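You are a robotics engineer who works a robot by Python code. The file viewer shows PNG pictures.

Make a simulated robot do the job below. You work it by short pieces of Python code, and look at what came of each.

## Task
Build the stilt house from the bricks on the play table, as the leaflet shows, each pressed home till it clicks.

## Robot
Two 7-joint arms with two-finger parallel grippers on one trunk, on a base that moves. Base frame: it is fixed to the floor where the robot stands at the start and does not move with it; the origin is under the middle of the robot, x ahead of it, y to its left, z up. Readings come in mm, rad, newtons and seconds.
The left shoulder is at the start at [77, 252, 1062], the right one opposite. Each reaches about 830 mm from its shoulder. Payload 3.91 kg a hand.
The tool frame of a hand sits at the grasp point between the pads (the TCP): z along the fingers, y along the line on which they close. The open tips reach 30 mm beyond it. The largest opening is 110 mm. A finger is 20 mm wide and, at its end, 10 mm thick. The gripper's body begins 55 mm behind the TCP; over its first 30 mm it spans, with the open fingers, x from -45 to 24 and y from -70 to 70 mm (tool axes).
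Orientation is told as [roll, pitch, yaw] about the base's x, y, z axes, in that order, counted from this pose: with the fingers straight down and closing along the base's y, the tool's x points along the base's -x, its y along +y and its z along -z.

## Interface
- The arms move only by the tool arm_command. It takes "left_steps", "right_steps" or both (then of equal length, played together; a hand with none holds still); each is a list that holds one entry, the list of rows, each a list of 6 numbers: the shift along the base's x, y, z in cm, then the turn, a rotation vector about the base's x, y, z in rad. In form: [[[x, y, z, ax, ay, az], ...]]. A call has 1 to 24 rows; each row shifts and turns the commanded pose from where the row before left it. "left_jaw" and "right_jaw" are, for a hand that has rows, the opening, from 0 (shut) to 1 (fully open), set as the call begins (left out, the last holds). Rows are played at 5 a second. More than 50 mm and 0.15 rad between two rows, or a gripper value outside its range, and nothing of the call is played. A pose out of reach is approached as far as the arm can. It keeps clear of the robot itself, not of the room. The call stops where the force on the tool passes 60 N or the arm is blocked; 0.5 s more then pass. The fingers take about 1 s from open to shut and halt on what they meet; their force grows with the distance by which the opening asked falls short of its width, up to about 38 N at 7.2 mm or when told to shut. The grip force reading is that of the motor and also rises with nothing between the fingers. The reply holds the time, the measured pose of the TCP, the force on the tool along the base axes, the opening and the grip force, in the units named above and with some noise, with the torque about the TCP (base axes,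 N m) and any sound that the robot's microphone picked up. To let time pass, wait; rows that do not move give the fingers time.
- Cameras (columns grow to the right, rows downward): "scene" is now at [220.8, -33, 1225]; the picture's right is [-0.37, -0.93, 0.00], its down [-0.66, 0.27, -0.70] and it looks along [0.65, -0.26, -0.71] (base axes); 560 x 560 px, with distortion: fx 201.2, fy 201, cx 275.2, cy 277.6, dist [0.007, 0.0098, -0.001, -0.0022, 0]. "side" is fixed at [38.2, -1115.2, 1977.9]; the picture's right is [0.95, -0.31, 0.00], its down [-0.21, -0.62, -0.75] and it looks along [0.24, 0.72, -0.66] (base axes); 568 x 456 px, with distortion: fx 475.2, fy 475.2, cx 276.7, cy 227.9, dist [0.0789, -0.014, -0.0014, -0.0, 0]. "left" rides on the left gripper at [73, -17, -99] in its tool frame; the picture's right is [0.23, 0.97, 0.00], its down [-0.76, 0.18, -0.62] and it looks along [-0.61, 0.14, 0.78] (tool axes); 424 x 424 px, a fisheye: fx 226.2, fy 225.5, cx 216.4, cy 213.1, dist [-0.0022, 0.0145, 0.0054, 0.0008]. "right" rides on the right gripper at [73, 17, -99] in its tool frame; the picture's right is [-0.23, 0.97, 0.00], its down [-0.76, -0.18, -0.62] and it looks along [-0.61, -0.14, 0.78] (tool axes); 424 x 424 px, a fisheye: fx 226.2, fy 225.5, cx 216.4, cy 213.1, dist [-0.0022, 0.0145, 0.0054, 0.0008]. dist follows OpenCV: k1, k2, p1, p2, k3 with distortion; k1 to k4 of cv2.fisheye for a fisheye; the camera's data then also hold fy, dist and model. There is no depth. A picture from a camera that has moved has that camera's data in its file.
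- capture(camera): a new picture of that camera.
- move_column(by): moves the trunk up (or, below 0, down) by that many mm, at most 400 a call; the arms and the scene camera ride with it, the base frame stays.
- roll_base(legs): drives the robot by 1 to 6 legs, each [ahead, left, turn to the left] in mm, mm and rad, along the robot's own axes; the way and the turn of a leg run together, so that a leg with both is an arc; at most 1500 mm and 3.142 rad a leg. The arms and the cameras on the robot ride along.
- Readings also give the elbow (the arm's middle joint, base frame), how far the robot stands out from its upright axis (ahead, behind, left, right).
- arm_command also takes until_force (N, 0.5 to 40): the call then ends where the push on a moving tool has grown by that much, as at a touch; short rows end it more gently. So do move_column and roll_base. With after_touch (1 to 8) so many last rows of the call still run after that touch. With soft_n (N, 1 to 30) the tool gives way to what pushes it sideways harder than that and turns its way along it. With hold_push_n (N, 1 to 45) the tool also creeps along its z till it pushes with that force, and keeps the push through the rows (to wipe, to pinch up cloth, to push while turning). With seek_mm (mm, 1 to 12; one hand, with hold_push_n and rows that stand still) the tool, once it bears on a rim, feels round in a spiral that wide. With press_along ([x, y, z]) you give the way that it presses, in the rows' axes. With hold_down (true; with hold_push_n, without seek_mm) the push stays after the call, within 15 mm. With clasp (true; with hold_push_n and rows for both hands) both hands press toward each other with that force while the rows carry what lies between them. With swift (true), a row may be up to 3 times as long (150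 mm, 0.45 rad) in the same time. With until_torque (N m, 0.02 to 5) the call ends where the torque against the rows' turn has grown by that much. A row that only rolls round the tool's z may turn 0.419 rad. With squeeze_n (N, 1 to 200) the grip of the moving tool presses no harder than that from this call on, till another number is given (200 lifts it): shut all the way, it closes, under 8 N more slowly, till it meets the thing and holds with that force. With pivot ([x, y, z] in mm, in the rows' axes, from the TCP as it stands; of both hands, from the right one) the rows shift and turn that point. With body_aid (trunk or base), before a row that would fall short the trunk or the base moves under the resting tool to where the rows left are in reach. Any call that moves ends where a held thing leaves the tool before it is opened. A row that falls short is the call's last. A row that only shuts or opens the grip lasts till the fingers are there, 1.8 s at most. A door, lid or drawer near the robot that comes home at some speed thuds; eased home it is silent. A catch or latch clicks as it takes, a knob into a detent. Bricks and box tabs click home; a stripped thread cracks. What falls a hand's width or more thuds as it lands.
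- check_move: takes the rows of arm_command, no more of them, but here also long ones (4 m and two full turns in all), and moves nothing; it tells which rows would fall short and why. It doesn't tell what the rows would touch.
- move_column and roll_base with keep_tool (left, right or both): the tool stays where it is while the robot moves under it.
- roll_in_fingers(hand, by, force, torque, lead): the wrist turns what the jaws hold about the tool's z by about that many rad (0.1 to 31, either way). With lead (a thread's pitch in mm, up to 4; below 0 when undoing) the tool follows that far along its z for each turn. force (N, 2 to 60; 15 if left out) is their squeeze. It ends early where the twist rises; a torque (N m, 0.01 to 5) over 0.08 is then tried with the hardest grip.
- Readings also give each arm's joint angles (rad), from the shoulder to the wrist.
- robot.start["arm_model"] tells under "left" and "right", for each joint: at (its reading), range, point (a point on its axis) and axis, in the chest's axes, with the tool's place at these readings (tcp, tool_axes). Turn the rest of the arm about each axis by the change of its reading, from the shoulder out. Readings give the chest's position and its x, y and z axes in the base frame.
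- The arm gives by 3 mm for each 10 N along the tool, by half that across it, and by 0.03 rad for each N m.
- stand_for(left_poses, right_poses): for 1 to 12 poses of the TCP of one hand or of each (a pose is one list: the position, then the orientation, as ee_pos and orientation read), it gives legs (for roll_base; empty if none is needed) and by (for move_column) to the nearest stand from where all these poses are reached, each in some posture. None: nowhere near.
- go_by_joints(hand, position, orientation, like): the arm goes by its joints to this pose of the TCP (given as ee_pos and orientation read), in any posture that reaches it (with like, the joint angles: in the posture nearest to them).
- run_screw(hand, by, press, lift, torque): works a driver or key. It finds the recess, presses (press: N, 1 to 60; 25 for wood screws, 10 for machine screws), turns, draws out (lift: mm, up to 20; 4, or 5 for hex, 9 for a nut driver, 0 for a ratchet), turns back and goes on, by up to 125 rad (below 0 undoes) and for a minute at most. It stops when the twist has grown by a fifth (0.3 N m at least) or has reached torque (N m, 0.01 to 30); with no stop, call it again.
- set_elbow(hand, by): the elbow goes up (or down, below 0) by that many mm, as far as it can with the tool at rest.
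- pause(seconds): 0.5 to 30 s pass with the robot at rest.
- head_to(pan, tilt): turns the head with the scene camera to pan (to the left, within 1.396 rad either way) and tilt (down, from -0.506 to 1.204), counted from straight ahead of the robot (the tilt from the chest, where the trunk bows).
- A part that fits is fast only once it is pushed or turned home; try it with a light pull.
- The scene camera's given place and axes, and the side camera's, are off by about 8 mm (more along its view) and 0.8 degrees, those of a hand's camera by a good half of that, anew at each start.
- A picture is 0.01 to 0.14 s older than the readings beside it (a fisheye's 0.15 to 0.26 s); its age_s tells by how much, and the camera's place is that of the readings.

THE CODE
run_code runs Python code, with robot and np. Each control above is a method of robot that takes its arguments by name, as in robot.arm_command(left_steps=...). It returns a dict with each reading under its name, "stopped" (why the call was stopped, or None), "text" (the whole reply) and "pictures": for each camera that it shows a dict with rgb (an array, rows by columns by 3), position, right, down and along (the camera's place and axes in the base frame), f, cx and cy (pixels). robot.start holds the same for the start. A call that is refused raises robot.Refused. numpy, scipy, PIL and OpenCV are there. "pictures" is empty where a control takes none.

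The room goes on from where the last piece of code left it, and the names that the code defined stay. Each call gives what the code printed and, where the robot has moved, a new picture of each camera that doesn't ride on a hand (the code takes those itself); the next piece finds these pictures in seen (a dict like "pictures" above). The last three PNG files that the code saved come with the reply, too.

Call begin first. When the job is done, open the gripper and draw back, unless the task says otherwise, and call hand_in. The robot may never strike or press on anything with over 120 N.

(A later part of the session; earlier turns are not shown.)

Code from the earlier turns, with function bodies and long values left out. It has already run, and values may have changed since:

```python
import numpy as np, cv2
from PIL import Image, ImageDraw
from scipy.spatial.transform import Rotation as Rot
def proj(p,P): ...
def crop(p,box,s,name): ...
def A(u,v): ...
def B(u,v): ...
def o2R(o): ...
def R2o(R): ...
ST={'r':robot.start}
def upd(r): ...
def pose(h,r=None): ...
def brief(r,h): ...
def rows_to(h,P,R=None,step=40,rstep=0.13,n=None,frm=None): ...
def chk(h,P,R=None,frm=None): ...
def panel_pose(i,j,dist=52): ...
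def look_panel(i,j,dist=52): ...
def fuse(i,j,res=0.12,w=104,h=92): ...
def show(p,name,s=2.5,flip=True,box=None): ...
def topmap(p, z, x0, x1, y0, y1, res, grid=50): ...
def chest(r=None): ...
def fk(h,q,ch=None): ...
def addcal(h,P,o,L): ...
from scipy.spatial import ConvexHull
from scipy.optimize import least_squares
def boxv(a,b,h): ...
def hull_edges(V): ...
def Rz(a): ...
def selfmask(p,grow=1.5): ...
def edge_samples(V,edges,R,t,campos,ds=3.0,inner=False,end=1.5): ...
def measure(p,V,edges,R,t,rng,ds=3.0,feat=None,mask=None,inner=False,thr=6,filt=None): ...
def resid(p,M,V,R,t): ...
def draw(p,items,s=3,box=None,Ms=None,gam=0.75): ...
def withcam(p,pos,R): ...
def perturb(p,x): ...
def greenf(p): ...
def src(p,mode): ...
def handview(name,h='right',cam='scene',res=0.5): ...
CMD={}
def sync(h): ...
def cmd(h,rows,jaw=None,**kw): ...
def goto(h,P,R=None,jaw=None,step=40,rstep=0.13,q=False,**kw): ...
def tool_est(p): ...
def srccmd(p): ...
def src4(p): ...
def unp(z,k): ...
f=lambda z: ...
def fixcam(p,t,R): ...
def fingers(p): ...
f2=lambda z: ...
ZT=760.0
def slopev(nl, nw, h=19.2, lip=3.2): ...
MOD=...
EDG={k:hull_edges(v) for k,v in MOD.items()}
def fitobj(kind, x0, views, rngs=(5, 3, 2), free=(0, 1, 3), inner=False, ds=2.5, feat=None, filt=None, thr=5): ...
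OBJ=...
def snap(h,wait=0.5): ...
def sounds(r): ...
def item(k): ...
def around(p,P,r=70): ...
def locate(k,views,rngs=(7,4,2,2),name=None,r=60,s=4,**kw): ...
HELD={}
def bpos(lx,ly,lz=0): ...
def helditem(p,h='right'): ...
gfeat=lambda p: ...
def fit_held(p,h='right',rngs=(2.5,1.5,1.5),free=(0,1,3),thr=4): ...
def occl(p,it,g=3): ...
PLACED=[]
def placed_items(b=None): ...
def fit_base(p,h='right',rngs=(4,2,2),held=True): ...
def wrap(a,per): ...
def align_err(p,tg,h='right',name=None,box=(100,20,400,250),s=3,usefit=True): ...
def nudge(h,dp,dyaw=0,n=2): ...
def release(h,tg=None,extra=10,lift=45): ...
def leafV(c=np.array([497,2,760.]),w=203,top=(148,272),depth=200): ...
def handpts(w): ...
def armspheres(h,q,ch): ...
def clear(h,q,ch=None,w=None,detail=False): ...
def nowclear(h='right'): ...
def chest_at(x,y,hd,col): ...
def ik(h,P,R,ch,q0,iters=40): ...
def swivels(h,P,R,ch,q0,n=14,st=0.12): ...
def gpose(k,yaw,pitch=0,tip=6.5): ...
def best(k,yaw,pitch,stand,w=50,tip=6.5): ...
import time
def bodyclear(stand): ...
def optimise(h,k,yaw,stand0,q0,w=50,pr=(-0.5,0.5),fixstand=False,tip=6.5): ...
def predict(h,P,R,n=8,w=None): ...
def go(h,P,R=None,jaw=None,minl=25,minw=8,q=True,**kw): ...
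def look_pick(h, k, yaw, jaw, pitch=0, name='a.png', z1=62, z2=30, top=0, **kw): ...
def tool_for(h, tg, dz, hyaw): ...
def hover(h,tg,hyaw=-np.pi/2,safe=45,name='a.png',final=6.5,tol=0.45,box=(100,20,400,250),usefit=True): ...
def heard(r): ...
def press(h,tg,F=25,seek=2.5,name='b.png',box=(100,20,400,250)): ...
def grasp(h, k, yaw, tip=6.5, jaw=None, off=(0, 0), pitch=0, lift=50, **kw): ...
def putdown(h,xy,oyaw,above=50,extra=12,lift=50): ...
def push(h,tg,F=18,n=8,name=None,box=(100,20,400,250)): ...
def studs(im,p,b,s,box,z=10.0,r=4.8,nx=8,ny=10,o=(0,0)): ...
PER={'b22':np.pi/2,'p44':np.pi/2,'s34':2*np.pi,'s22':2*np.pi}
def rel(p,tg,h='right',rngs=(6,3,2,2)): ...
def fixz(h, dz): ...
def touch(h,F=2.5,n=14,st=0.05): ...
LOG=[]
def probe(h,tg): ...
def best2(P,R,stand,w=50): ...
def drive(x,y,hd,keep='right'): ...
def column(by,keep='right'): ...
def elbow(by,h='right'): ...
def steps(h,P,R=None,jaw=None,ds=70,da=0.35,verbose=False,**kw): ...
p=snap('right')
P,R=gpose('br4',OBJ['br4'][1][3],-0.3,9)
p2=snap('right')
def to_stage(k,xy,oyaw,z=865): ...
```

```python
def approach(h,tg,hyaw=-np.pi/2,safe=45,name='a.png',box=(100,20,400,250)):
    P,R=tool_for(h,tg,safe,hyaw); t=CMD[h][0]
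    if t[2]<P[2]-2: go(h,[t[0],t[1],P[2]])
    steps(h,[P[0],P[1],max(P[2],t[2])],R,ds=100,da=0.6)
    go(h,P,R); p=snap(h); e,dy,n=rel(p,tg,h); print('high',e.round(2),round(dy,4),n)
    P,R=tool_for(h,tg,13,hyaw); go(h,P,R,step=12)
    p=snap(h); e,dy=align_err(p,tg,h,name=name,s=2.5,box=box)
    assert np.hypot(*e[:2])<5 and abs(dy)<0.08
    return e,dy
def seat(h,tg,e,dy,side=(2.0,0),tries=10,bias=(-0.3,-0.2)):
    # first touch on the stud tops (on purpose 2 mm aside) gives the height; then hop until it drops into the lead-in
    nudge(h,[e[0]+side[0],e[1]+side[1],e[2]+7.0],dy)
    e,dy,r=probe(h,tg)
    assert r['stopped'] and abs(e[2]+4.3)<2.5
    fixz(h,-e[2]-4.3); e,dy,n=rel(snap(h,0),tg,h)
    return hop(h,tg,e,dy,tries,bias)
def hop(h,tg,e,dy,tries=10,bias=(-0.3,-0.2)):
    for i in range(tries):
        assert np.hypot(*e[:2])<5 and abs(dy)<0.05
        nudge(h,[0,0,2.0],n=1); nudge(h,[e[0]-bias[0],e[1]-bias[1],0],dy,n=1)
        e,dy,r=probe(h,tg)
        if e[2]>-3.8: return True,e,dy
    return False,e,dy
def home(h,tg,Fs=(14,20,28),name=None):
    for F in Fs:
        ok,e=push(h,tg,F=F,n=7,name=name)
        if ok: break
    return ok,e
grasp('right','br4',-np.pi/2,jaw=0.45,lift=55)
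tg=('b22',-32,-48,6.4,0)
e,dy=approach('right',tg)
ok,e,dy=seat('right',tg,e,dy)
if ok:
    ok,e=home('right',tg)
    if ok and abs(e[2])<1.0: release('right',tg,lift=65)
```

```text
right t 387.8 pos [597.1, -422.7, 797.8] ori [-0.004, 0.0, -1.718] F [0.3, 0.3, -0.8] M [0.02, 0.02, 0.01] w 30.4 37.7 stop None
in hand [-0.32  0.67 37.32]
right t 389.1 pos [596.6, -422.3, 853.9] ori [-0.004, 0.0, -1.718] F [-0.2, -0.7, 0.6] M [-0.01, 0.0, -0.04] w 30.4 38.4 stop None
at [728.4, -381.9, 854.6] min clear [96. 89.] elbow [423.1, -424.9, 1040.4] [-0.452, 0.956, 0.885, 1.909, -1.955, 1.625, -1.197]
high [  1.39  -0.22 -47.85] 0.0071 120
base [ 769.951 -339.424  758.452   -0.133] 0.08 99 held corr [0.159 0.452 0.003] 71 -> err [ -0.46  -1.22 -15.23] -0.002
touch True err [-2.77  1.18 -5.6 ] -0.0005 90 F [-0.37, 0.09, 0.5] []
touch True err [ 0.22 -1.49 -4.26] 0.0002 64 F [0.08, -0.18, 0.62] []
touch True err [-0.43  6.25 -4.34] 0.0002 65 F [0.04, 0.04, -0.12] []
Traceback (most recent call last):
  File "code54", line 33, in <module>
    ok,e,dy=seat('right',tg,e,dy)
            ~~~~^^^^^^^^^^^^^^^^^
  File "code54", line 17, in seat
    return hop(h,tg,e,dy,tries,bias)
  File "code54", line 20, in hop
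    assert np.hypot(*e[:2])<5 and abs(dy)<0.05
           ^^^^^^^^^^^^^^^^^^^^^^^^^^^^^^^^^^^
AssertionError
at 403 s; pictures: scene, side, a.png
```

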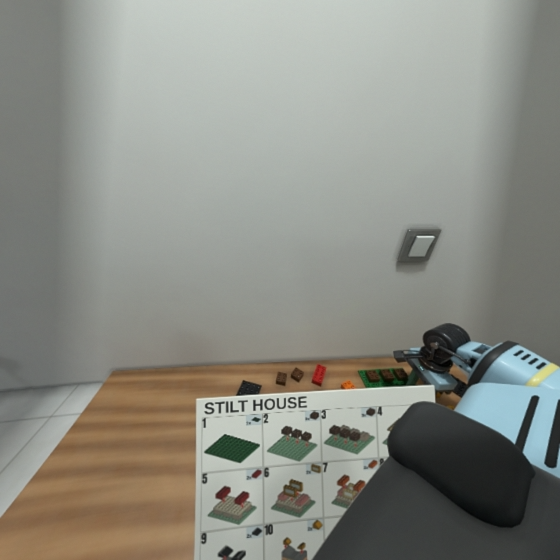

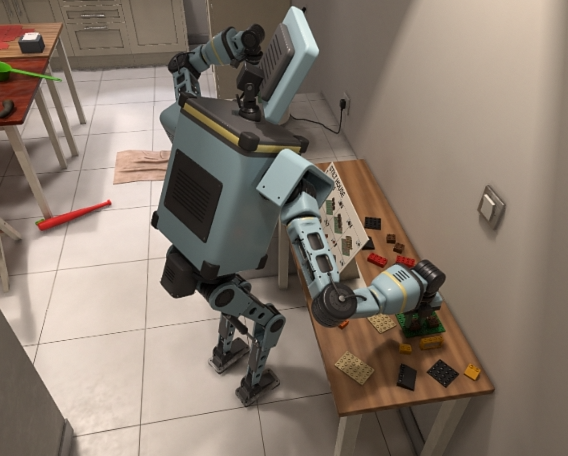

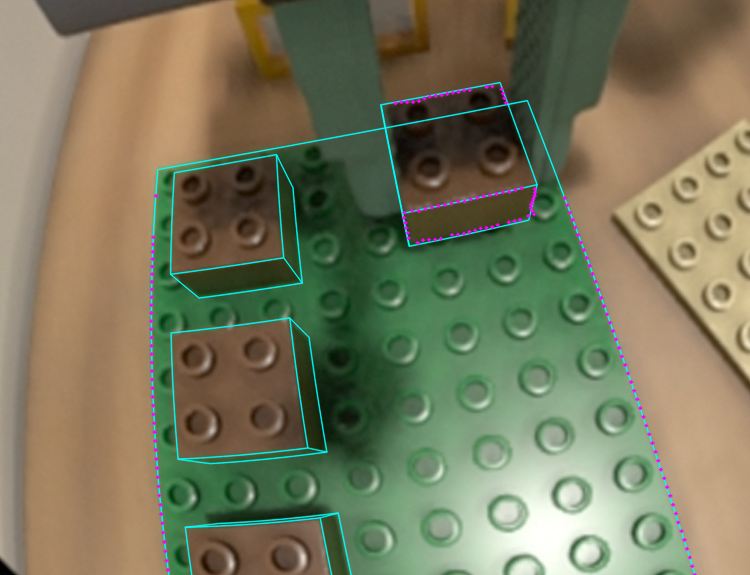

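```python
HEQ={k:np.unique(ConvexHull(v).equations.round(6),axis=0) for k,v in MOD.items()}
def blocked(P,cam,kind,R,t,grow=0.0,top=0.0):
    # does the segment P->cam pass through the convex part?
    eq=HEQ[kind]; a=(P-t)@R; b=(cam-t)@R; d=b-a
    num=-(a@eq[:,:3].T+eq[:,3]-grow-top*(eq[:,2]>0.99)); den=d@eq[:,:3].T
    with np.errstate(divide='ignore',invalid='ignore'): s=num/den
    s0=np.where(den<0,s,-np.inf).max(1); s1=np.where(den>0,s,np.inf).min(1)
    return (np.maximum(s0,0.004)<np.minimum(s1,1))
STUD={'base':(8,10),'b22':(2,2),'b24':(4,2),'p46':(6,4),'p44':(4,4),'win':(4,1)}
def studpts(kind):
    hgt=MOD[kind][:,2].max()
    if kind in STUD:
        nx,ny=STUD[kind]; return np.array([[(i-(nx-1)/2)*16,(j-(ny-1)/2)*16,hgt] for i in range(nx) for j in range(ny)])
    nx,ny={'s34':(3,4),'s22':(2,2)}[kind]; return np.array([[-(nx-1)*8,(j-(ny-1)/2)*16,hgt] for j in range(ny)])
def studblock(P,cam,S,r=5.8):
    # S stud foot centres (world); does the ray pass over a stud within its height?
    out=np.zeros(len(P),bool); d=cam-P
    for hh in(1.5,4.0):
        s=(S[None,:,2]+hh-P[:,None,2])/d[:,None,2]; X=P[:,None,:2]+s[...,None]*d[:,None,:2]
        out|=((s>0)&(np.linalg.norm(X-S[None,:,:2],axis=2)<r)).any(1)
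    return out
def sub(M,ok): return {k:v[ok] for k,v in M.items()}
def parts(b): return [('base',Rz(b[3]),b[:3])]+[(k,Rz(b[3]+a),b[:3]+Rz(b[3])@np.array([x,y,z])) for k,x,y,z,a in PLACED]
def fit_struct(p,h='right',rngs=(5,3,2,1.5),b0=None,zmin=-1):
    b0=np.array(OBJ['base'][1] if b0 is None else b0,float); b=b0.copy(); cam=np.array(p['position']); m=p['mask'].copy()
    if HELD.get(h): m|=occl(p,helditem(p,h),2)
    gf=gfeat(p); rgb=p['rgb'].astype(np.float32); rgb=255*(rgb/255)**0.8
    for rng in rngs:
        pr=parts(b); Ms=[]; S=np.concatenate([studpts(k)@R.T+t for k,R,t in pr])
        for i,(k,R,t) in enumerate(pr):
            M=measure(p,MOD[k],EDG[k],R,t,rng,ds=3 if k=='base' else 2,feat=gf if k=='base' else rgb,mask=m,inner=(k!='base'),thr=3 if k=='base' else 5)
            if M is None or len(M['m'])==0: Ms.append(None); continue
            W=MOD[k]@R.T+t; P=W[M['I']]*(1-M['s'])+W[M['J']]*M['s']; bad=studblock(P,cam,S)
            for j,(k2,R2,t2) in enumerate(pr):
                if j!=i: bad|=blocked(P,cam,k2,R2,t2,grow=-0.15)
            # thin faces give two edges in one: skip inner edges that lie within 2.5 px of the outline
            if k!='base':
                uv=proj(p,P); si=M['sil']
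                if si.any() and (~si).any():
                    D=np.linalg.norm(uv[~si][:,None]-uv[si][None],axis=2); par=abs(M['n'][~si]@M['n'][si].T)>0.9
                    near=(D<3.0)&par; bad[np.where(~si)[0][near.any(1)]]=True; bad[np.where(si)[0][near.any(0)]]=True
            Ms.append(sub(M,~bad))
        def g(x):
            return np.concatenate([resid(p,M,MOD[k],R,t)*np.clip(M['g']/15,0.3,1) for (k,R,t),M in zip(parts(x),Ms) if M is not None]+[(x-b0)/[4,4,2,0.03]])
        s=least_squares(g,b,loss='cauchy',f_scale=max(0.4,rng/4),x_scale=[1,1,1,.02]); b=s.x
    sd_=np.sqrt(np.diag(np.linalg.inv(s.jac.T@s.jac)))*0.5
    return b,float(np.median(abs(s.fun))),len(s.fun),[M for M in Ms if M is not None],sd_
def rel(p,tg,h='right',name=None,box=(60,0,410,250),s=2.5,**kw):
    b,e,n,Mb,sd_=fit_struct(p,h,**kw); d,(R,t),Mh=fit_held(p,h); OBJ['base'][1]=np.r_[b[:2],ZT,b[3]]
    T=b[:3]+Rz(b[3])@np.array(tg[1:4])
    if name: Image.fromarray(draw(p,[(MOD[tg[0]],R,t)],s,box,Mb+[Mh])).save(name)
    return T-t,wrap(b[3]+tg[4]-np.arctan2(R[1,0],R[0,0]),PER.get(tg[0],np.pi)),'b%s res %.2f n%d sd%s held%s'%(b.round(3),e,n,sd_[:3].round(2),d.round(3))
def align_err(p,tg,h='right',name=None,box=(60,0,410,250),s=2.5,**kw):
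    e,dy,n=rel(p,tg,h,name,box,s); print('err',e.round(2),round(dy,4),n); return e,dy
nudge('right',[0,0,3]); p=snap('right')
OBJ['base'][1]=np.array([769.6,-339.3,ZT,-0.133])
t0=time.time(); e,dy=align_err(p,tg,name='a.png',s=3); print(time.time()-t0)
```

```text
err [-1.21  0.88 -6.05] -0.0014 b[ 769.67  -339.39   759.126   -0.135] res 0.24 n290 sd[0.04 0.1  0.11] held[0.218 0.402 0.001]
0.9716527462005615
at 404 s; pictures: scene, side, a.png
```

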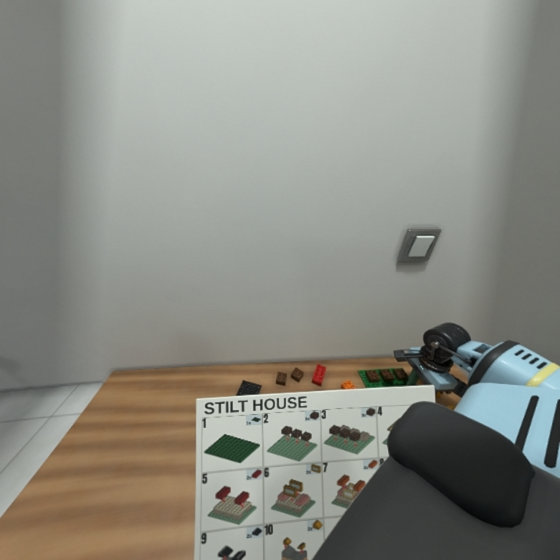

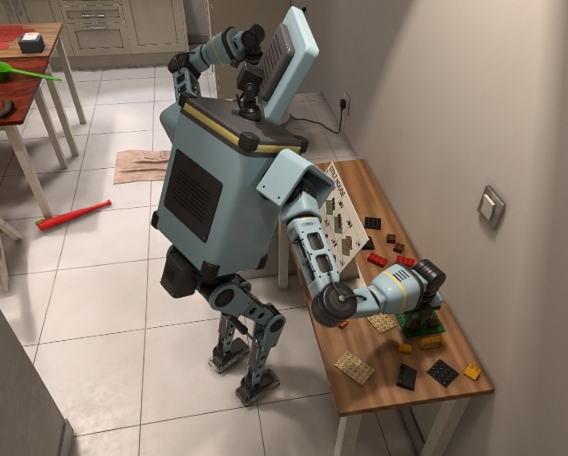

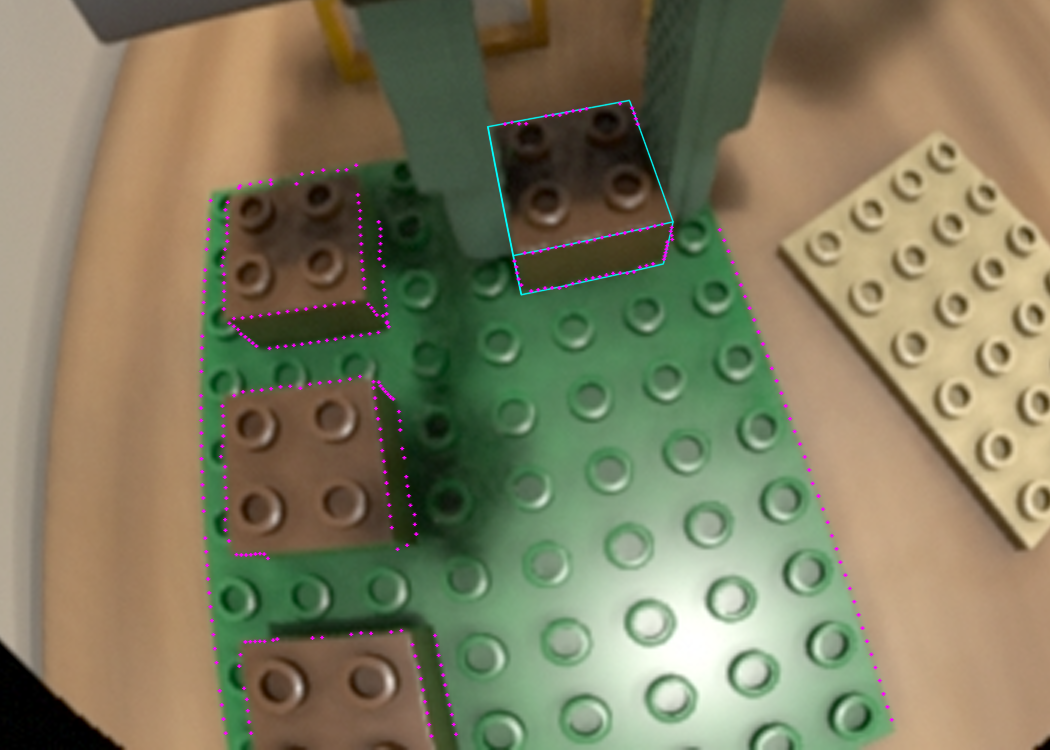

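```python
def probe(h,tg):
    r=touch(h); p=snap(h); e,dy,n=rel(p,tg,h)
    print('touch',bool(r['stopped']),'err',e.round(2),round(dy,4),n,heard(r) or ''); LOG.append((tg,e,dy)); return e,dy,r
ok,e,dy=seat('right',tg,e,dy,bias=(0,0),tries=6)
if ok:
    ok,e=home('right',tg)
    if ok and abs(e[2])<1.0: release('right',tg,lift=65)
```

```text
touch True err [-1.04 -0.42 -4.01] -0.0018 b[ 770.08  -339.355  759.075   -0.135] res 0.24 n298 sd[0.04 0.09 0.11] held[0.165 0.296 0.001] 
touch True err [-0.24 -0.08 -3.36] 0.0013 b[ 770.689 -339.641  759.104   -0.132] res 0.24 n287 sd[0.04 0.1  0.1 ] held[0.239 0.267 0.001] 
right t 413.9 pos [731.7, -381.3, 803.9] ori [0.003, -0.001, -1.706] F [-3.3, -1.8, 15.6] M [0.01, 0.17, 0.01] w 30.4 37.3 stop None
['heard: click'] [-2.4, -1.02, 10.72]
err [ 0.02  0.16 -0.01] 0.0021 b[ 771.253 -339.042  759.153   -0.132] res 0.23 n284 sd[0.04 0.09 0.1 ] held[-0.028  0.07  -0.   ]
right t 418.0 pos [732.2, -381.9, 863.5] ori [0.003, -0.001, -1.706] F [-0.2, 0.4, 0.4] M [0.0, 0.01, 0.02] w 40.4 0.1 stop None
at 418 s; pictures: scene, side
```

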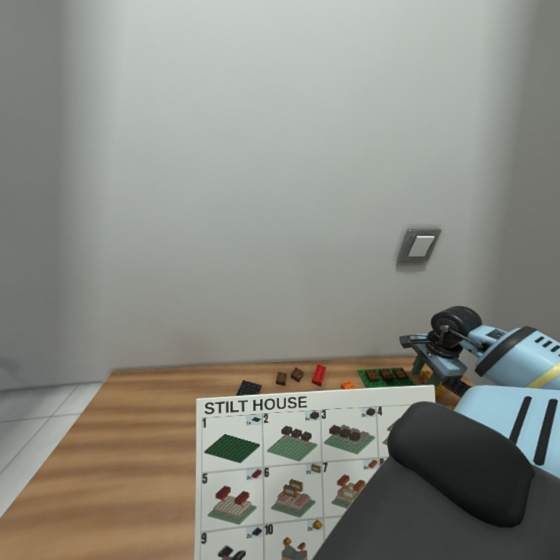

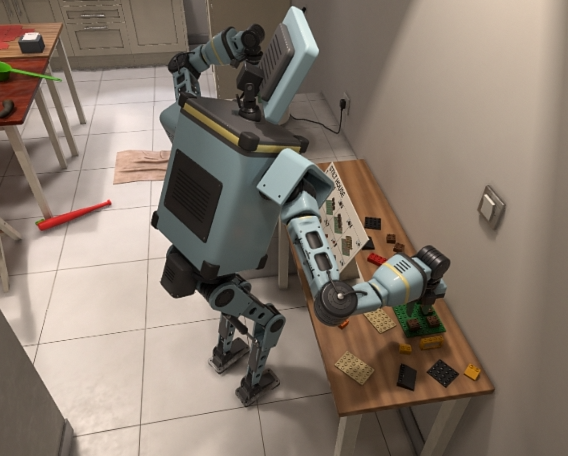

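```python
def elbow_up(z=1140):
    ez=ST['r']['right_elbow'][2]
    if ez<z-15: elbow(min(150,z-ez+20))
def reach_far(k,yaw,pitch,jaw,tip=9,zh=65,others=(),name='a.png',via=(800,-330)):
    P,R=gpose(k,OBJ[k][1][3]+yaw,pitch,tip); z=P[2]+zh
    steps('right',[via[0]-30,via[1]-30,max(z,868)],R,jaw=jaw); elbow_up()
    steps('right',[via[0]+15,-240,z],R); elbow_up()
    steps('right',P+[-10,0,zh],R,ds=60)
    p=snap('right')
    for kk in (k,)+tuple(others): locate(kk,[p])
    Image.fromarray(draw(p,[item(kk) for kk in (k,)+tuple(others)],2.2,(40,0,400,250))).save(name)
    return p
OBJ['br5'][1][3]-=np.pi/2
p=reach_far('br5',0,-0.3,0.42,others=('br6','red1','red2'))
```

```text
at [770.5, -359.2, 868.6] min clear [74. 69.] elbow [447.4, -437.3, 1080.8] [-0.585, 1.096, 0.841, 2.049, -2.176, 1.433, -1.82]
elbow [468.3, -447.6, 1148.5] [-1.018, 1.237, 1.035, 2.026, -2.101, 1.213, -1.679] leaf 79(hand) wall 70(hand) None
at [814.3, -238.8, 862.4] min clear [44. 43.] elbow [586.0, -411.9, 1166.0] [-0.808, 1.609, 0.78, 2.059, -2.082, 1.253, -1.292]
at [848.6, -49.8, 861.6] min clear [54. 36.] elbow [727.1, -254.3, 1211.9] [-0.89, 2.271, 0.803, 1.915, -1.854, 1.175, -0.853]
br5 [867.86 -58.79 760.    -0.85] moved [ 1.53 -1.03  0.   -0.05] err 0.21 42
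br6 [865.26  -4.78 760.    -0.44] moved [ 2.03 -1.09  0.    0.05] err 0.14 42
red1 [ 852.65 -129.71  760.     -0.69] moved [ 0.33 -1.27  0.   -0.02] err 0.15 59
red2 [764.26 -90.55 760.    -0.93] moved [ 1.9  -0.63  0.    0.02] err 0.41 79
at 429 s; pictures: scene, side, a.png
```

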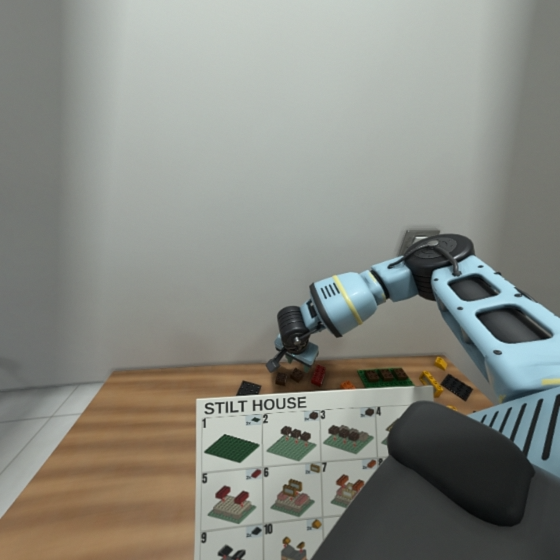

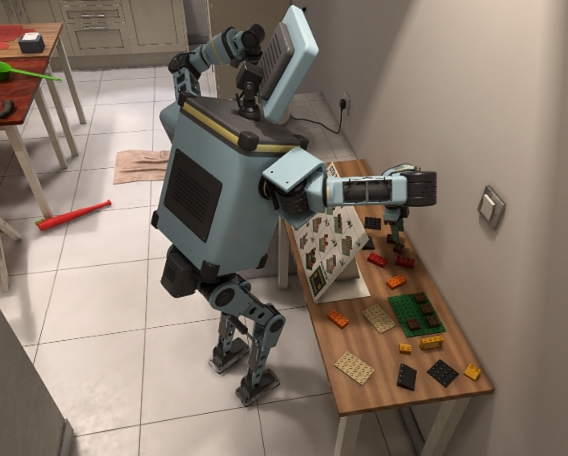

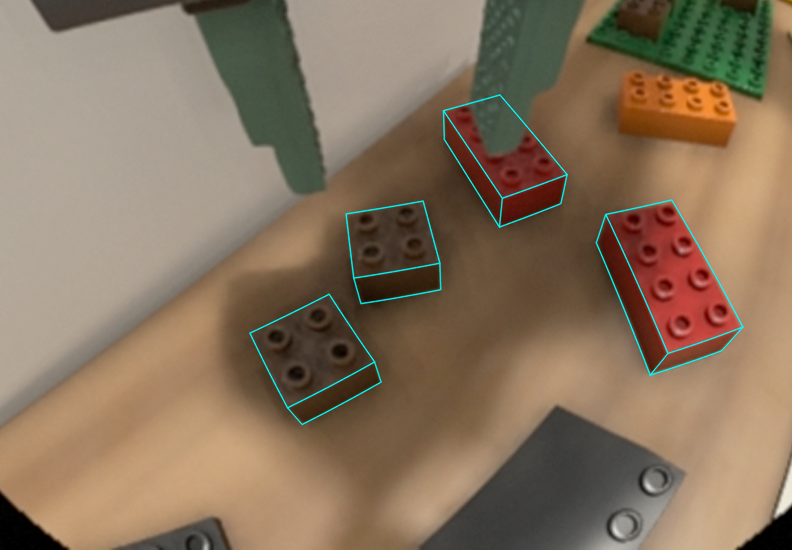

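```python
def fetch(k,p,yaw,pitch,jaw,xy,oyaw,tip=9,off=(0,0),top=0,lift=65):
    P,R=gpose(k,OBJ[k][1][3]+yaw,pitch,tip); go('right',P+[0,0,30+top],R); p2=snap('right'); locate(k,[p,p2],rngs=(3,2))
    grasp('right',k,yaw,tip=tip,pitch=pitch,jaw=jaw,lift=lift,off=off); print(nowclear()); z=CMD['right'][0][2]
    if CMD['right'][0][1]>-200: steps('right',[822,-240,z],ds=60)
    elbow_up()
    to_stage(k,xy,oyaw,z=max(z,865))
fetch('br5',p,0,-0.3,0.40,(597,-422),-0.6)
steps('right',[597,-422,870],[0,0,-2.1],jaw=0.5,da=0.6)
look_pick('right','br5',-np.pi/2,0.5,s=3);
```

```text
br5 [867.75 -58.68 760.    -0.87] moved [-0.11  0.12  0.   -0.02] err 0.38 79
right t 434.2 pos [862.4, -52.8, 799.7] ori [-0.003, -0.303, -0.864] F [0.2, 0.6, -1.0] M [0.0, 0.0, -0.01] w 30.5 38.0 stop None
in hand [ 3.65  0.97 39.17]
right t 435.5 pos [862.7, -51.8, 861.2] ori [-0.007, -0.304, -0.862] F [-1.0, 0.0, 1.1] M [-0.01, -0.04, 0.01] w 30.5 37.9 stop None
leaf 96(fore) wall 22(hand)
at [821.8, -238.0, 863.3] min clear [52. 23.] elbow [594.2, -407.2, 1163.1] [-0.588, 1.635, 0.597, 2.047, -2.046, 1.278, -1.237]
at [781.2, -339.5, 865.6] min clear [45. 47.] elbow [474.0, -441.3, 1099.8] [-0.627, 1.197, 0.806, 2.054, -2.168, 1.401, -1.644]
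at [591.7, -417.1, 863.5] min clear [ 50. 123.] elbow [237.9, -377.2, 1079.7] [-0.892, 0.456, 1.129, 2.299, -2.154, 1.262, -2.438]
set down at dz -0.5 True
right t 450.5 pos [589.6, -418.8, 846.3] ori [-0.001, -0.299, -0.602] F [-0.6, -0.3, 0.0] M [-0.01, 0.0, 0.03] w 42.2 0.0 stop None
at [596.8, -420.7, 869.6] min clear [ 79. 203.] elbow [286.9, -387.5, 1027.0] [-0.653, 0.56, 1.18, 2.128, -1.991, 1.707, -1.054]
br5 [ 597.68 -423.12  760.     -0.6 ] moved [ 0.68 -1.12  0.    0.  ] err 0.13 48
br5 [ 597.72 -423.09  760.     -0.61] moved [ 0.05  0.03  0.   -0.01] err 0.17 97
at 456 s; pictures: scene, side, a.png
```

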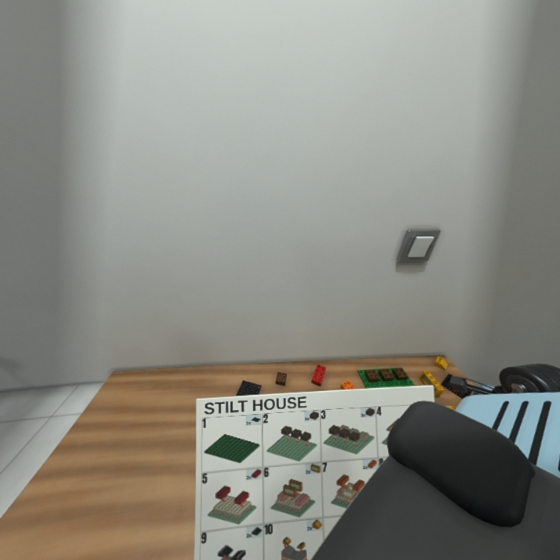

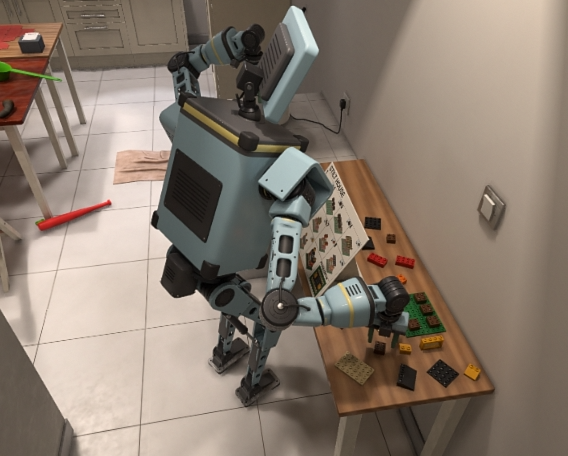

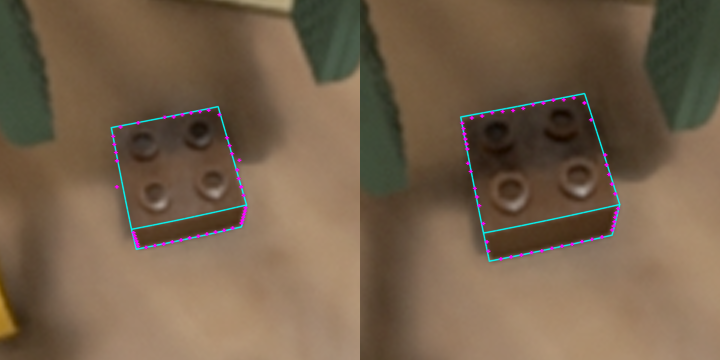

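```python
def put_on(tg,Fs=(14,20,28),side=(2,0),safe=45,hyaw=-np.pi/2,lift=65,extra=10):
    e,dy=approach('right',tg,hyaw=hyaw,safe=safe,name=None)
    ok,e,dy=seat('right',tg,e,dy,side=side,bias=(0,0),tries=8)
    if not ok: print('NOT SEATED'); align_err(snap('right'),tg,name='b.png'); return False
    ok,e=home('right',tg,Fs)
    if ok and abs(e[2])<1.0: release('right',tg,lift=lift,extra=extra); return True
    align_err(snap('right'),tg,name='b.png'); return False
grasp('right','br5',-np.pi/2,jaw=0.45,lift=55)
tg=('b22',-32,0,6.4,0)
if put_on(tg):
    p=reach_far('br6',0,-0.3,0.42,others=('bp2','bs2'))
```

```text
right t 461.0 pos [596.2, -422.0, 795.7] ori [0.003, -0.003, -2.178] F [0.3, -0.1, 0.3] M [0.03, -0.02, 0.02] w 30.1 38.0 stop None
in hand [-0.17  1.26 36.19]
right t 462.3 pos [597.3, -423.2, 852.5] ori [0.002, -0.003, -2.178] F [-0.1, 0.2, -0.7] M [0.0, 0.02, -0.01] w 30.1 37.1 stop None
at [739.9, -334.8, 851.9] min clear [79. 83.] elbow [446.0, -425.1, 1043.0] [-0.393, 1.018, 0.756, 1.974, -1.957, 1.606, -1.051]
high [ -0.82  -0.15 -47.67] -0.0013 b[ 771.347 -338.943  758.743   -0.134] res 0.19 n347 sd[0.06 0.09 0.14] held[-0.082  0.623  0.001]
err [ -0.15  -0.72 -12.99] -0.0022 b[ 771.86  -339.364  759.298   -0.135] res 0.23 n326 sd[0.05 0.07 0.11] held[-0.069  0.511  0.002]
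touch True err [-0.42 -0.   -4.03] -0.0037 b[ 772.064 -338.675  758.946   -0.138] res 0.24 n324 sd[0.05 0.06 0.1 ] held[0.112 0.394 0.001] 
touch True err [-0.59 -0.17 -4.31] -0.0035 b[ 772.182 -339.366  759.076   -0.137] res 0.24 n321 sd[0.05 0.06 0.1 ] held[0.245 0.427 0.001] 
touch True err [-0.46 -0.17 -4.29] -0.004 b[ 770.784 -339.96   759.139   -0.147] res 0.24 n324 sd[0.05 0.06 0.1 ] held[0.113 0.436 0.002] 
touch True err [-0.45 -0.15 -4.34] -0.006 b[ 770.742 -339.591  759.078   -0.15 ] res 0.25 n319 sd[0.05 0.07 0.1 ] held[0.066 0.438 0.001] 
touch True err [-0.47 -0.1  -4.32] -0.0043 b[ 769.173 -339.978  759.245   -0.155] res 0.25 n324 sd[0.05 0.07 0.1 ] held[0.093 0.439 0.002] 
touch True err [-0.5  -0.17 -4.49] -0.0006 b[ 770.259 -340.635  758.966   -0.16 ] res 0.23 n315 sd[0.05 0.06 0.1 ] held[0.169 0.408 0.001] 
touch True err [ 0.82  0.31 -5.28] -0.0018 b[ 769.742 -340.645  758.7     -0.162] res 0.23 n308 sd[0.05 0.06 0.1 ] held[0.112 0.444 0.001] 
touch True err [-1.01 -0.96 -5.18] -0.0033 b[ 770.508 -340.883  759.549   -0.162] res 0.23 n319 sd[0.05 0.07 0.1 ] held[0.195 0.413 0.002] 
touch True err [ 0.85  0.82 -5.25] -0.0019 b[ 770.368 -340.617  759.529   -0.161] res 0.26 n314 sd[0.05 0.07 0.1 ] held[0.129 0.454 0.001] 
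NOT SEATED
err [ 0.88  0.77 -5.28] -0.001 b[ 770.43  -340.683  759.505   -0.16 ] res 0.24 n310 sd[0.05 0.07 0.1 ] held[0.104 0.445 0.001]
at 498 s; pictures: scene, side, b.png
```

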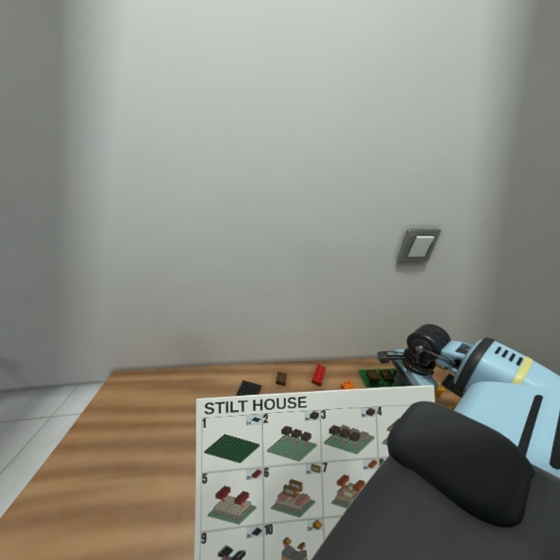

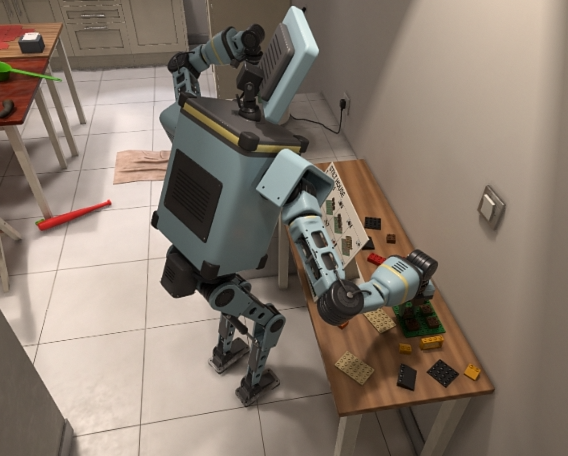

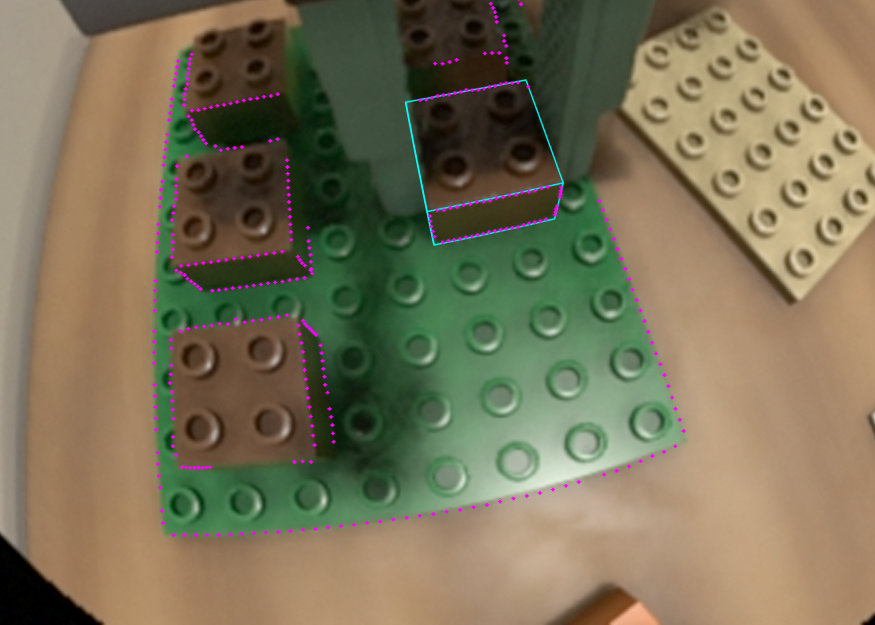

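```python
def seat(h,tg,e,dy,side=(3.0,0),tries=10,bias=(0,0)):
    nudge(h,[e[0]+side[0],e[1]+side[1],e[2]+7.0],dy)
    e,dy,r=probe(h,tg)
    if np.hypot(*e[:2])<1.3:
        nudge(h,[0,0,3.0],n=1); nudge(h,[side[0]*0.7,side[1]*0.7,0],n=1); e,dy,r=probe(h,tg)
    assert r['stopped'] and abs(e[2]+4.3)<2.5
    fixz(h,-e[2]-4.3); e,dy,n=rel(snap(h,0),tg,h)
    return hop(h,tg,e,dy,tries,bias)
def hop(h,tg,e,dy,tries=10,bias=(0,0)):
    for i in range(tries):
        assert np.hypot(*e[:2])<6 and abs(dy)<0.05
        g=1.0 if i==0 else 0.65
        nudge(h,[0,0,2.0],n=1); nudge(h,[g*(e[0]-bias[0]),g*(e[1]-bias[1]),0],g*dy,n=1)
        e,dy,r=probe(h,tg)
        if e[2]>-3.8: return True,e,dy
    return False,e,dy
def put_on(tg,Fs=(14,20,28),side=(3,0),safe=45,hyaw=-np.pi/2,lift=65,extra=10):
    e,dy=approach('right',tg,hyaw=hyaw,safe=safe,name=None)
    ok,e,dy=seat('right',tg,e,dy,side=side,bias=(-0.2,0),tries=8)
    if not ok: print('NOT SEATED'); align_err(snap('right'),tg,name='b.png'); return False
    ok,e=home('right',tg,Fs)
    if ok and abs(e[2])<1.0: release('right',tg,lift=lift,extra=extra); return True
    align_err(snap('right'),tg,name='b.png'); return False
fixz('right',0.95); e,dy=align_err(snap('right'),tg)
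ok,e,dy=hop('right',tg,e*0.7,dy,bias=(-0.2,0))
if ok:
    ok,e=home('right',tg)
    if ok and abs(e[2])<1.0:
        release('right',tg,lift=65)
        p=reach_far('br6',0,-0.3,0.42,others=('bp2','bs2'))
```

```text
err [ 1.21  1.28 -4.3 ] -0.0018 b[ 770.463 -340.694  759.542   -0.161] res 0.24 n313 sd[0.05 0.07 0.1 ] held[-0.026  0.416  0.001]
touch True err [-0.12  0.33 -3.17] -0.0026 b[ 770.489 -341.029  759.458   -0.162] res 0.25 n320 sd[0.05 0.06 0.1 ] held[-0.015  0.368  0.001] 
right t 503.5 pos [737.4, -335.3, 803.2] ori [0.001, -0.002, -1.736] F [-3.6, -2.2, 14.4] M [-0.08, 0.05, 0.07] w 30.1 38.0 stop None
['heard: click'] [-2.29, -1.82, 10.87]
err [-0.32  0.27  0.01] 0.0018 b[ 770.275 -340.827  759.452   -0.163] res 0.22 n308 sd[0.05 0.06 0.09] held[0.113 0.437 0.001]
right t 507.7 pos [736.2, -335.5, 861.4] ori [0.002, -0.002, -1.736] F [0.1, 0.3, -0.4] M [-0.01, -0.01, 0.05] w 40.5 0.0 stop None
at [770.1, -360.4, 868.6] min clear [74. 73.] elbow [434.1, -439.0, 1079.6] [-0.635, 1.051, 0.897, 2.044, -2.122, 1.323, -2.225]
elbow [453.5, -449.3, 1156.1] [-1.148, 1.185, 1.185, 2.044, -2.025, 1.08, -2.08] leaf 76(hand) wall 75(hand) None
    leaf 38(fore) wall 48(hand) [-0.953, 1.515, 0.997, 2.108, -2.1, 1.203, -1.688] [560.9, -421.7, 1148.2]
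at [816.7, -236.3, 864.0] min clear [38. 48.] elbow [560.9, -421.7, 1148.2] [-0.953, 1.515, 0.997, 2.108, -2.1, 1.203, -1.688]
    leaf 40(fore) wall 50(hand) [-0.93, 1.676, 0.925, 2.117, -2.105, 1.203, -1.511] [607.4, -398.7, 1161.1]
at [848.5, 0.3, 863.4] min clear [40. 50.] elbow [739.3, -231.6, 1202.4] [-0.904, 2.334, 0.873, 1.939, -1.906, 1.15, -1.091]
br6 [864.55  -4.23 760.    -0.43] moved [-0.72  0.55  0.    0.01] err 0.29 44
bp2 [845.27 103.97 760.    -0.5 ] moved [ 1.3  -0.68  0.   -0.  ] err 0.41 99
bs2 [771.47   6.79 760.    -0.26] moved [ 1.2  -1.45  0.   -0.01] err 0.19 78
at 520 s; pictures: scene, side, a.png
```

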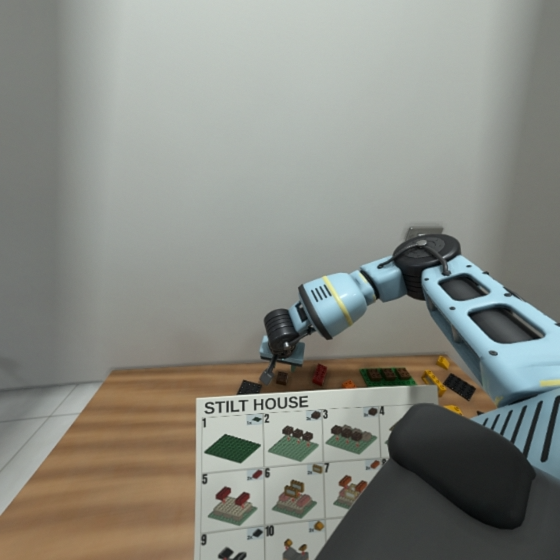

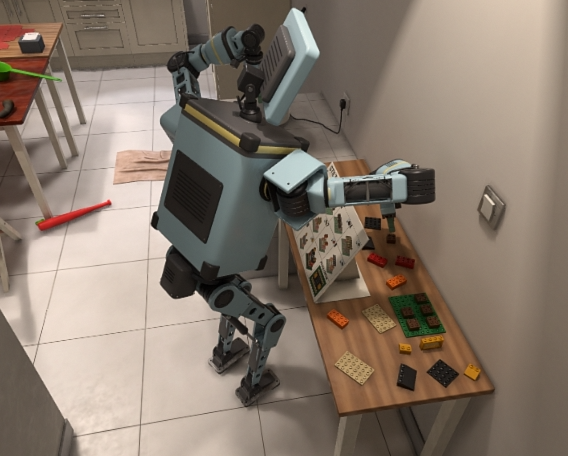

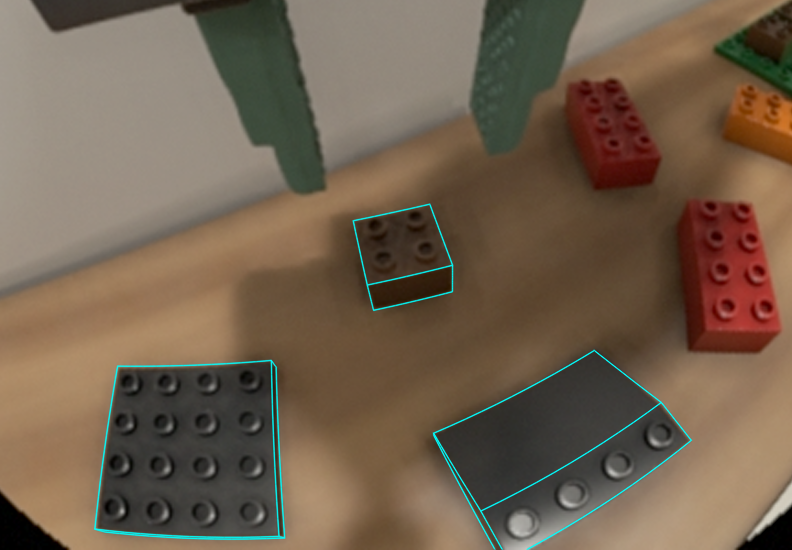

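```python
def fetch(k,p,yaw,pitch,jaw,xy,oyaw,tip=9,off=(0,0),top=0,lift=65,vx=828):
    P,R=gpose(k,OBJ[k][1][3]+yaw,pitch,tip); go('right',P+[0,0,30+top],R); p2=snap('right'); locate(k,[p,p2],rngs=(3,2))
    grasp('right',k,yaw,tip=tip,pitch=pitch,jaw=jaw,lift=lift,off=off); print(nowclear()); z=CMD['right'][0][2]
    if CMD['right'][0][1]>-200: steps('right',[vx,-240,895],ds=60)
    elbow_up()
    to_stage(k,xy,oyaw,z=890)
def reach_far(k,yaw,pitch,jaw,tip=9,zh=65,others=(),name='a.png',vx=828):
    P,R=gpose(k,OBJ[k][1][3]+yaw,pitch,tip); z=P[2]+zh
    steps('right',[vx-45,-360,895],R,jaw=jaw); elbow_up()
    steps('right',[vx,-240,895],R); elbow_up()
    steps('right',P+[-10,0,zh],R,ds=60)
    p=snap('right')
    for kk in (k,)+tuple(others): locate(kk,[p])
    Image.fromarray(draw(p,[item(kk) for kk in (k,)+tuple(others)],2.2,(40,0,400,250))).save(name)
    return p
fetch('br6',p,0,-0.3,0.42,(597,-422),-0.4)
steps('right',[597,-422,870],[0,0,-1.97],jaw=0.5,da=0.6)
look_pick('right','br6',-np.pi/2,0.5,s=2.5)
grasp('right','br6',-np.pi/2,jaw=0.45,lift=55)
tg=('b22',-32,48,6.4,0)
put_on(tg)
```

```text
br6 [864.44  -3.87 760.    -0.42] moved [-0.11  0.36  0.    0.01] err 0.37 90
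right t 526.0 pos [855.6, 1.3, 798.8] ori [0.001, -0.304, -0.423] F [-0.2, -0.6, -0.3] M [0.01, -0.01, -0.01] w 30.3 37.8 stop None
in hand [ 2.3  -0.21 39.23]
right t 527.3 pos [854.6, 1.7, 863.4] ori [0.001, -0.304, -0.423] F [-0.5, 0.1, -0.4] M [-0.04, -0.01, -0.04] w 30.3 37.7 stop None
leaf 82(fore) wall 45(hand)
at [826.9, -237.3, 895.2] min clear [49. 38.] elbow [554.1, -423.2, 1130.1] [-0.466, 1.461, 0.661, 2.107, -2.049, 1.326, -1.803]
at [779.8, -338.3, 891.3] min clear [51. 54.] elbow [445.4, -437.3, 1073.1] [-0.569, 1.07, 0.93, 2.103, -2.101, 1.419, -2.21]
at [587.0, -419.0, 890.6] min clear [ 53. 130.] elbow [229.8, -365.6, 1067.9] [-0.846, 0.407, 1.258, 2.311, -2.018, 1.349, -2.74]
set down at dz -0.7 True
right t 543.6 pos [588.3, -418.3, 848.3] ori [-0.004, -0.296, -0.396] F [0.5, -0.7, -0.4] M [-0.01, 0.0, -0.04] w 42.5 0.0 stop None
at [596.1, -421.1, 869.6] min clear [ 81. 208.] elbow [288.1, -391.6, 1032.9] [-0.682, 0.578, 1.206, 2.129, -1.953, 1.693, -1.171]
br6 [ 597.97 -422.08  760.     -0.41] moved [ 0.97 -0.08  0.   -0.01] err 0.15 56
br6 [ 597.71 -422.24  760.     -0.41] moved [-0.26 -0.17  0.   -0.01] err 0.25 107
right t 554.4 pos [595.1, -421.5, 796.9] ori [-0.003, -0.001, -1.99] F [0.2, -0.3, 0.6] M [0.01, 0.01, 0.02] w 30.0 37.9 stop None
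in hand [ 0.87  1.   36.8 ]
right t 555.6 pos [595.9, -421.5, 851.0] ori [-0.003, -0.001, -1.988] F [0.0, -0.3, 0.6] M [0.01, -0.01, -0.01] w 30.0 37.8 stop None
at [746.6, -288.7, 850.3] min clear [50. 83.] elbow [468.5, -425.2, 1043.0] [-0.323, 1.084, 0.649, 2.059, -1.953, 1.602, -0.855]
high [  1.52  -0.25 -45.11] 0.0046 b[ 771.667 -341.223  759.711   -0.16 ] res 0.13 n332 sd[0.06 0.08 0.16] held[-0.043  0.44   0.001]
err [  1.12  -1.1  -12.45] 0.0051 b[ 772.124 -341.58   759.729   -0.159] res 0.16 n239 sd[0.08 0.08 0.16] held[-0.109  0.383  0.001]
touch True err [-3.82  0.7  -4.58] -0.0029 b[ 771.386 -341.414  759.214   -0.159] res 0.14 n229 sd[0.08 0.08 0.15] held[-0.035  0.281  0.001] 
touch True err [-0.14  0.43 -4.26] -0.0028 b[ 771.905 -341.506  759.033   -0.159] res 0.15 n226 sd[0.08 0.08 0.15] held[-0.031  0.243  0.001] 
touch True err [-0.04 -0.2  -3.5 ] 0.0017 b[ 771.259 -341.346  759.382   -0.154] res 0.16 n224 sd[0.08 0.08 0.15] held[-0.036  0.211  0.002] 
right t 573.0 pos [746.5, -290.0, 802.0] ori [-0.002, -0.001, -1.729] F [-3.4, -2.2, 13.6] M [0.0, 0.09, -0.01] w 30.0 38.1 stop None
['heard: click'] [-2.51, -1.06, 10.49]
err [-0.11 -0.28 -0.08] 0.0006 b[ 772.119 -341.327  758.852   -0.155] res 0.14 n213 sd[0.08 0.08 0.14] held[-0.031  0.284  0.002]
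right t 577.2 pos [745.5, -290.8, 861.6] ori [-0.002, -0.001, -1.727] F [0.7, 0.1, 0.8] M [-0.02, -0.03, -0.01] w 40.5 0.1 stop None
at 577 s; pictures: scene, side, a.png
```

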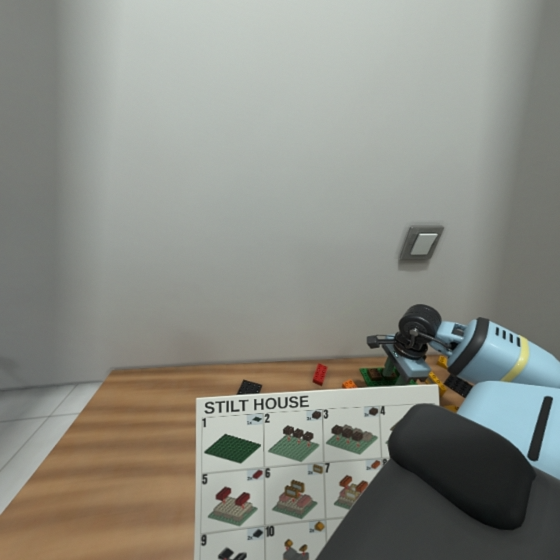

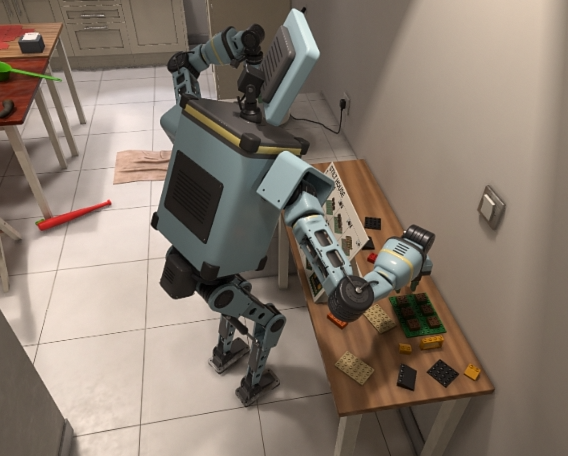

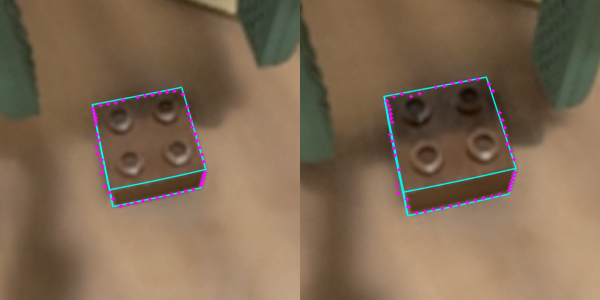

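```python
def cleanM(p,M,kind,R,t):
    W=MOD[kind]@R.T+t; P=W[M['I']]*(1-M['s'])+W[M['J']]*M['s']; cam=np.array(p['position'])
    bad=studblock(P,cam,studpts(kind)@R.T+t); uv=proj(p,P); si=M['sil']
    if si.any() and (~si).any():
        D=np.linalg.norm(uv[~si][:,None]-uv[si][None],axis=2); near=(D<2.5)&(abs(M['n'][~si]@M['n'][si].T)>0.9)
        bad[np.where(~si)[0][near.any(1)]]=True; bad[np.where(si)[0][near.any(0)]]=True
    return sub(M,~bad)
def fit_held(p,h='right',rngs=(2.5,1.5,1.5),thr=4):
    H=HELD[h]; kind=OBJ[H['k']][0]; V=MOD[kind];E=EDG[kind]; t0=p['tR']@H['t']+p['tp']; R0=p['tR']@H['R']
    m=selfmask(p,-0.5); d=np.zeros(3); rgb=255*(p['rgb'].astype(np.float32)/255)**0.8
    def ps(d): return Rz(d[2])@R0,t0+[d[0],d[1],0]
    for rng in rngs:
        M=cleanM(p,measure(p,V,E,*ps(d),rng,ds=1.5,mask=m,inner=True,thr=thr,feat=rgb),kind,*ps(d))
        s=least_squares(lambda d:np.r_[resid(p,M,V,*ps(d))*np.clip(M['g']/12,0.3,1),d[:2]/1.0,d[2]/0.008],d,loss='cauchy',f_scale=0.5,x_scale=[1,1,.03]); d=s.x
    return d,ps(d),M
steps('right',[680,-350,875],[0,0,-2.96],jaw=1,da=0.5)
OBJ['tan1'][1][3]-=np.pi
look_pick('right','tan1',-np.pi/2,1.0,s=2.5,r=100,z1=55,z2=20); print(nowclear())
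```

```text
at [680.2, -349.2, 875.7] min clear [58. 82.] elbow [381.2, -422.4, 1035.0] [-0.543, 0.841, 1.009, 2.161, -1.946, 1.71, 0.154]
tan1 [ 647.15 -321.51  760.     -1.39] moved [-1.23 -0.98  0.    0.  ] err 0.22 117
tan1 [ 647.93 -321.33  760.     -1.39] moved [ 0.78  0.18  0.   -0.  ] err 0.39 217
leaf 48(wrist) wall 132(hand)
at 583 s; pictures: scene, side, a.png
```

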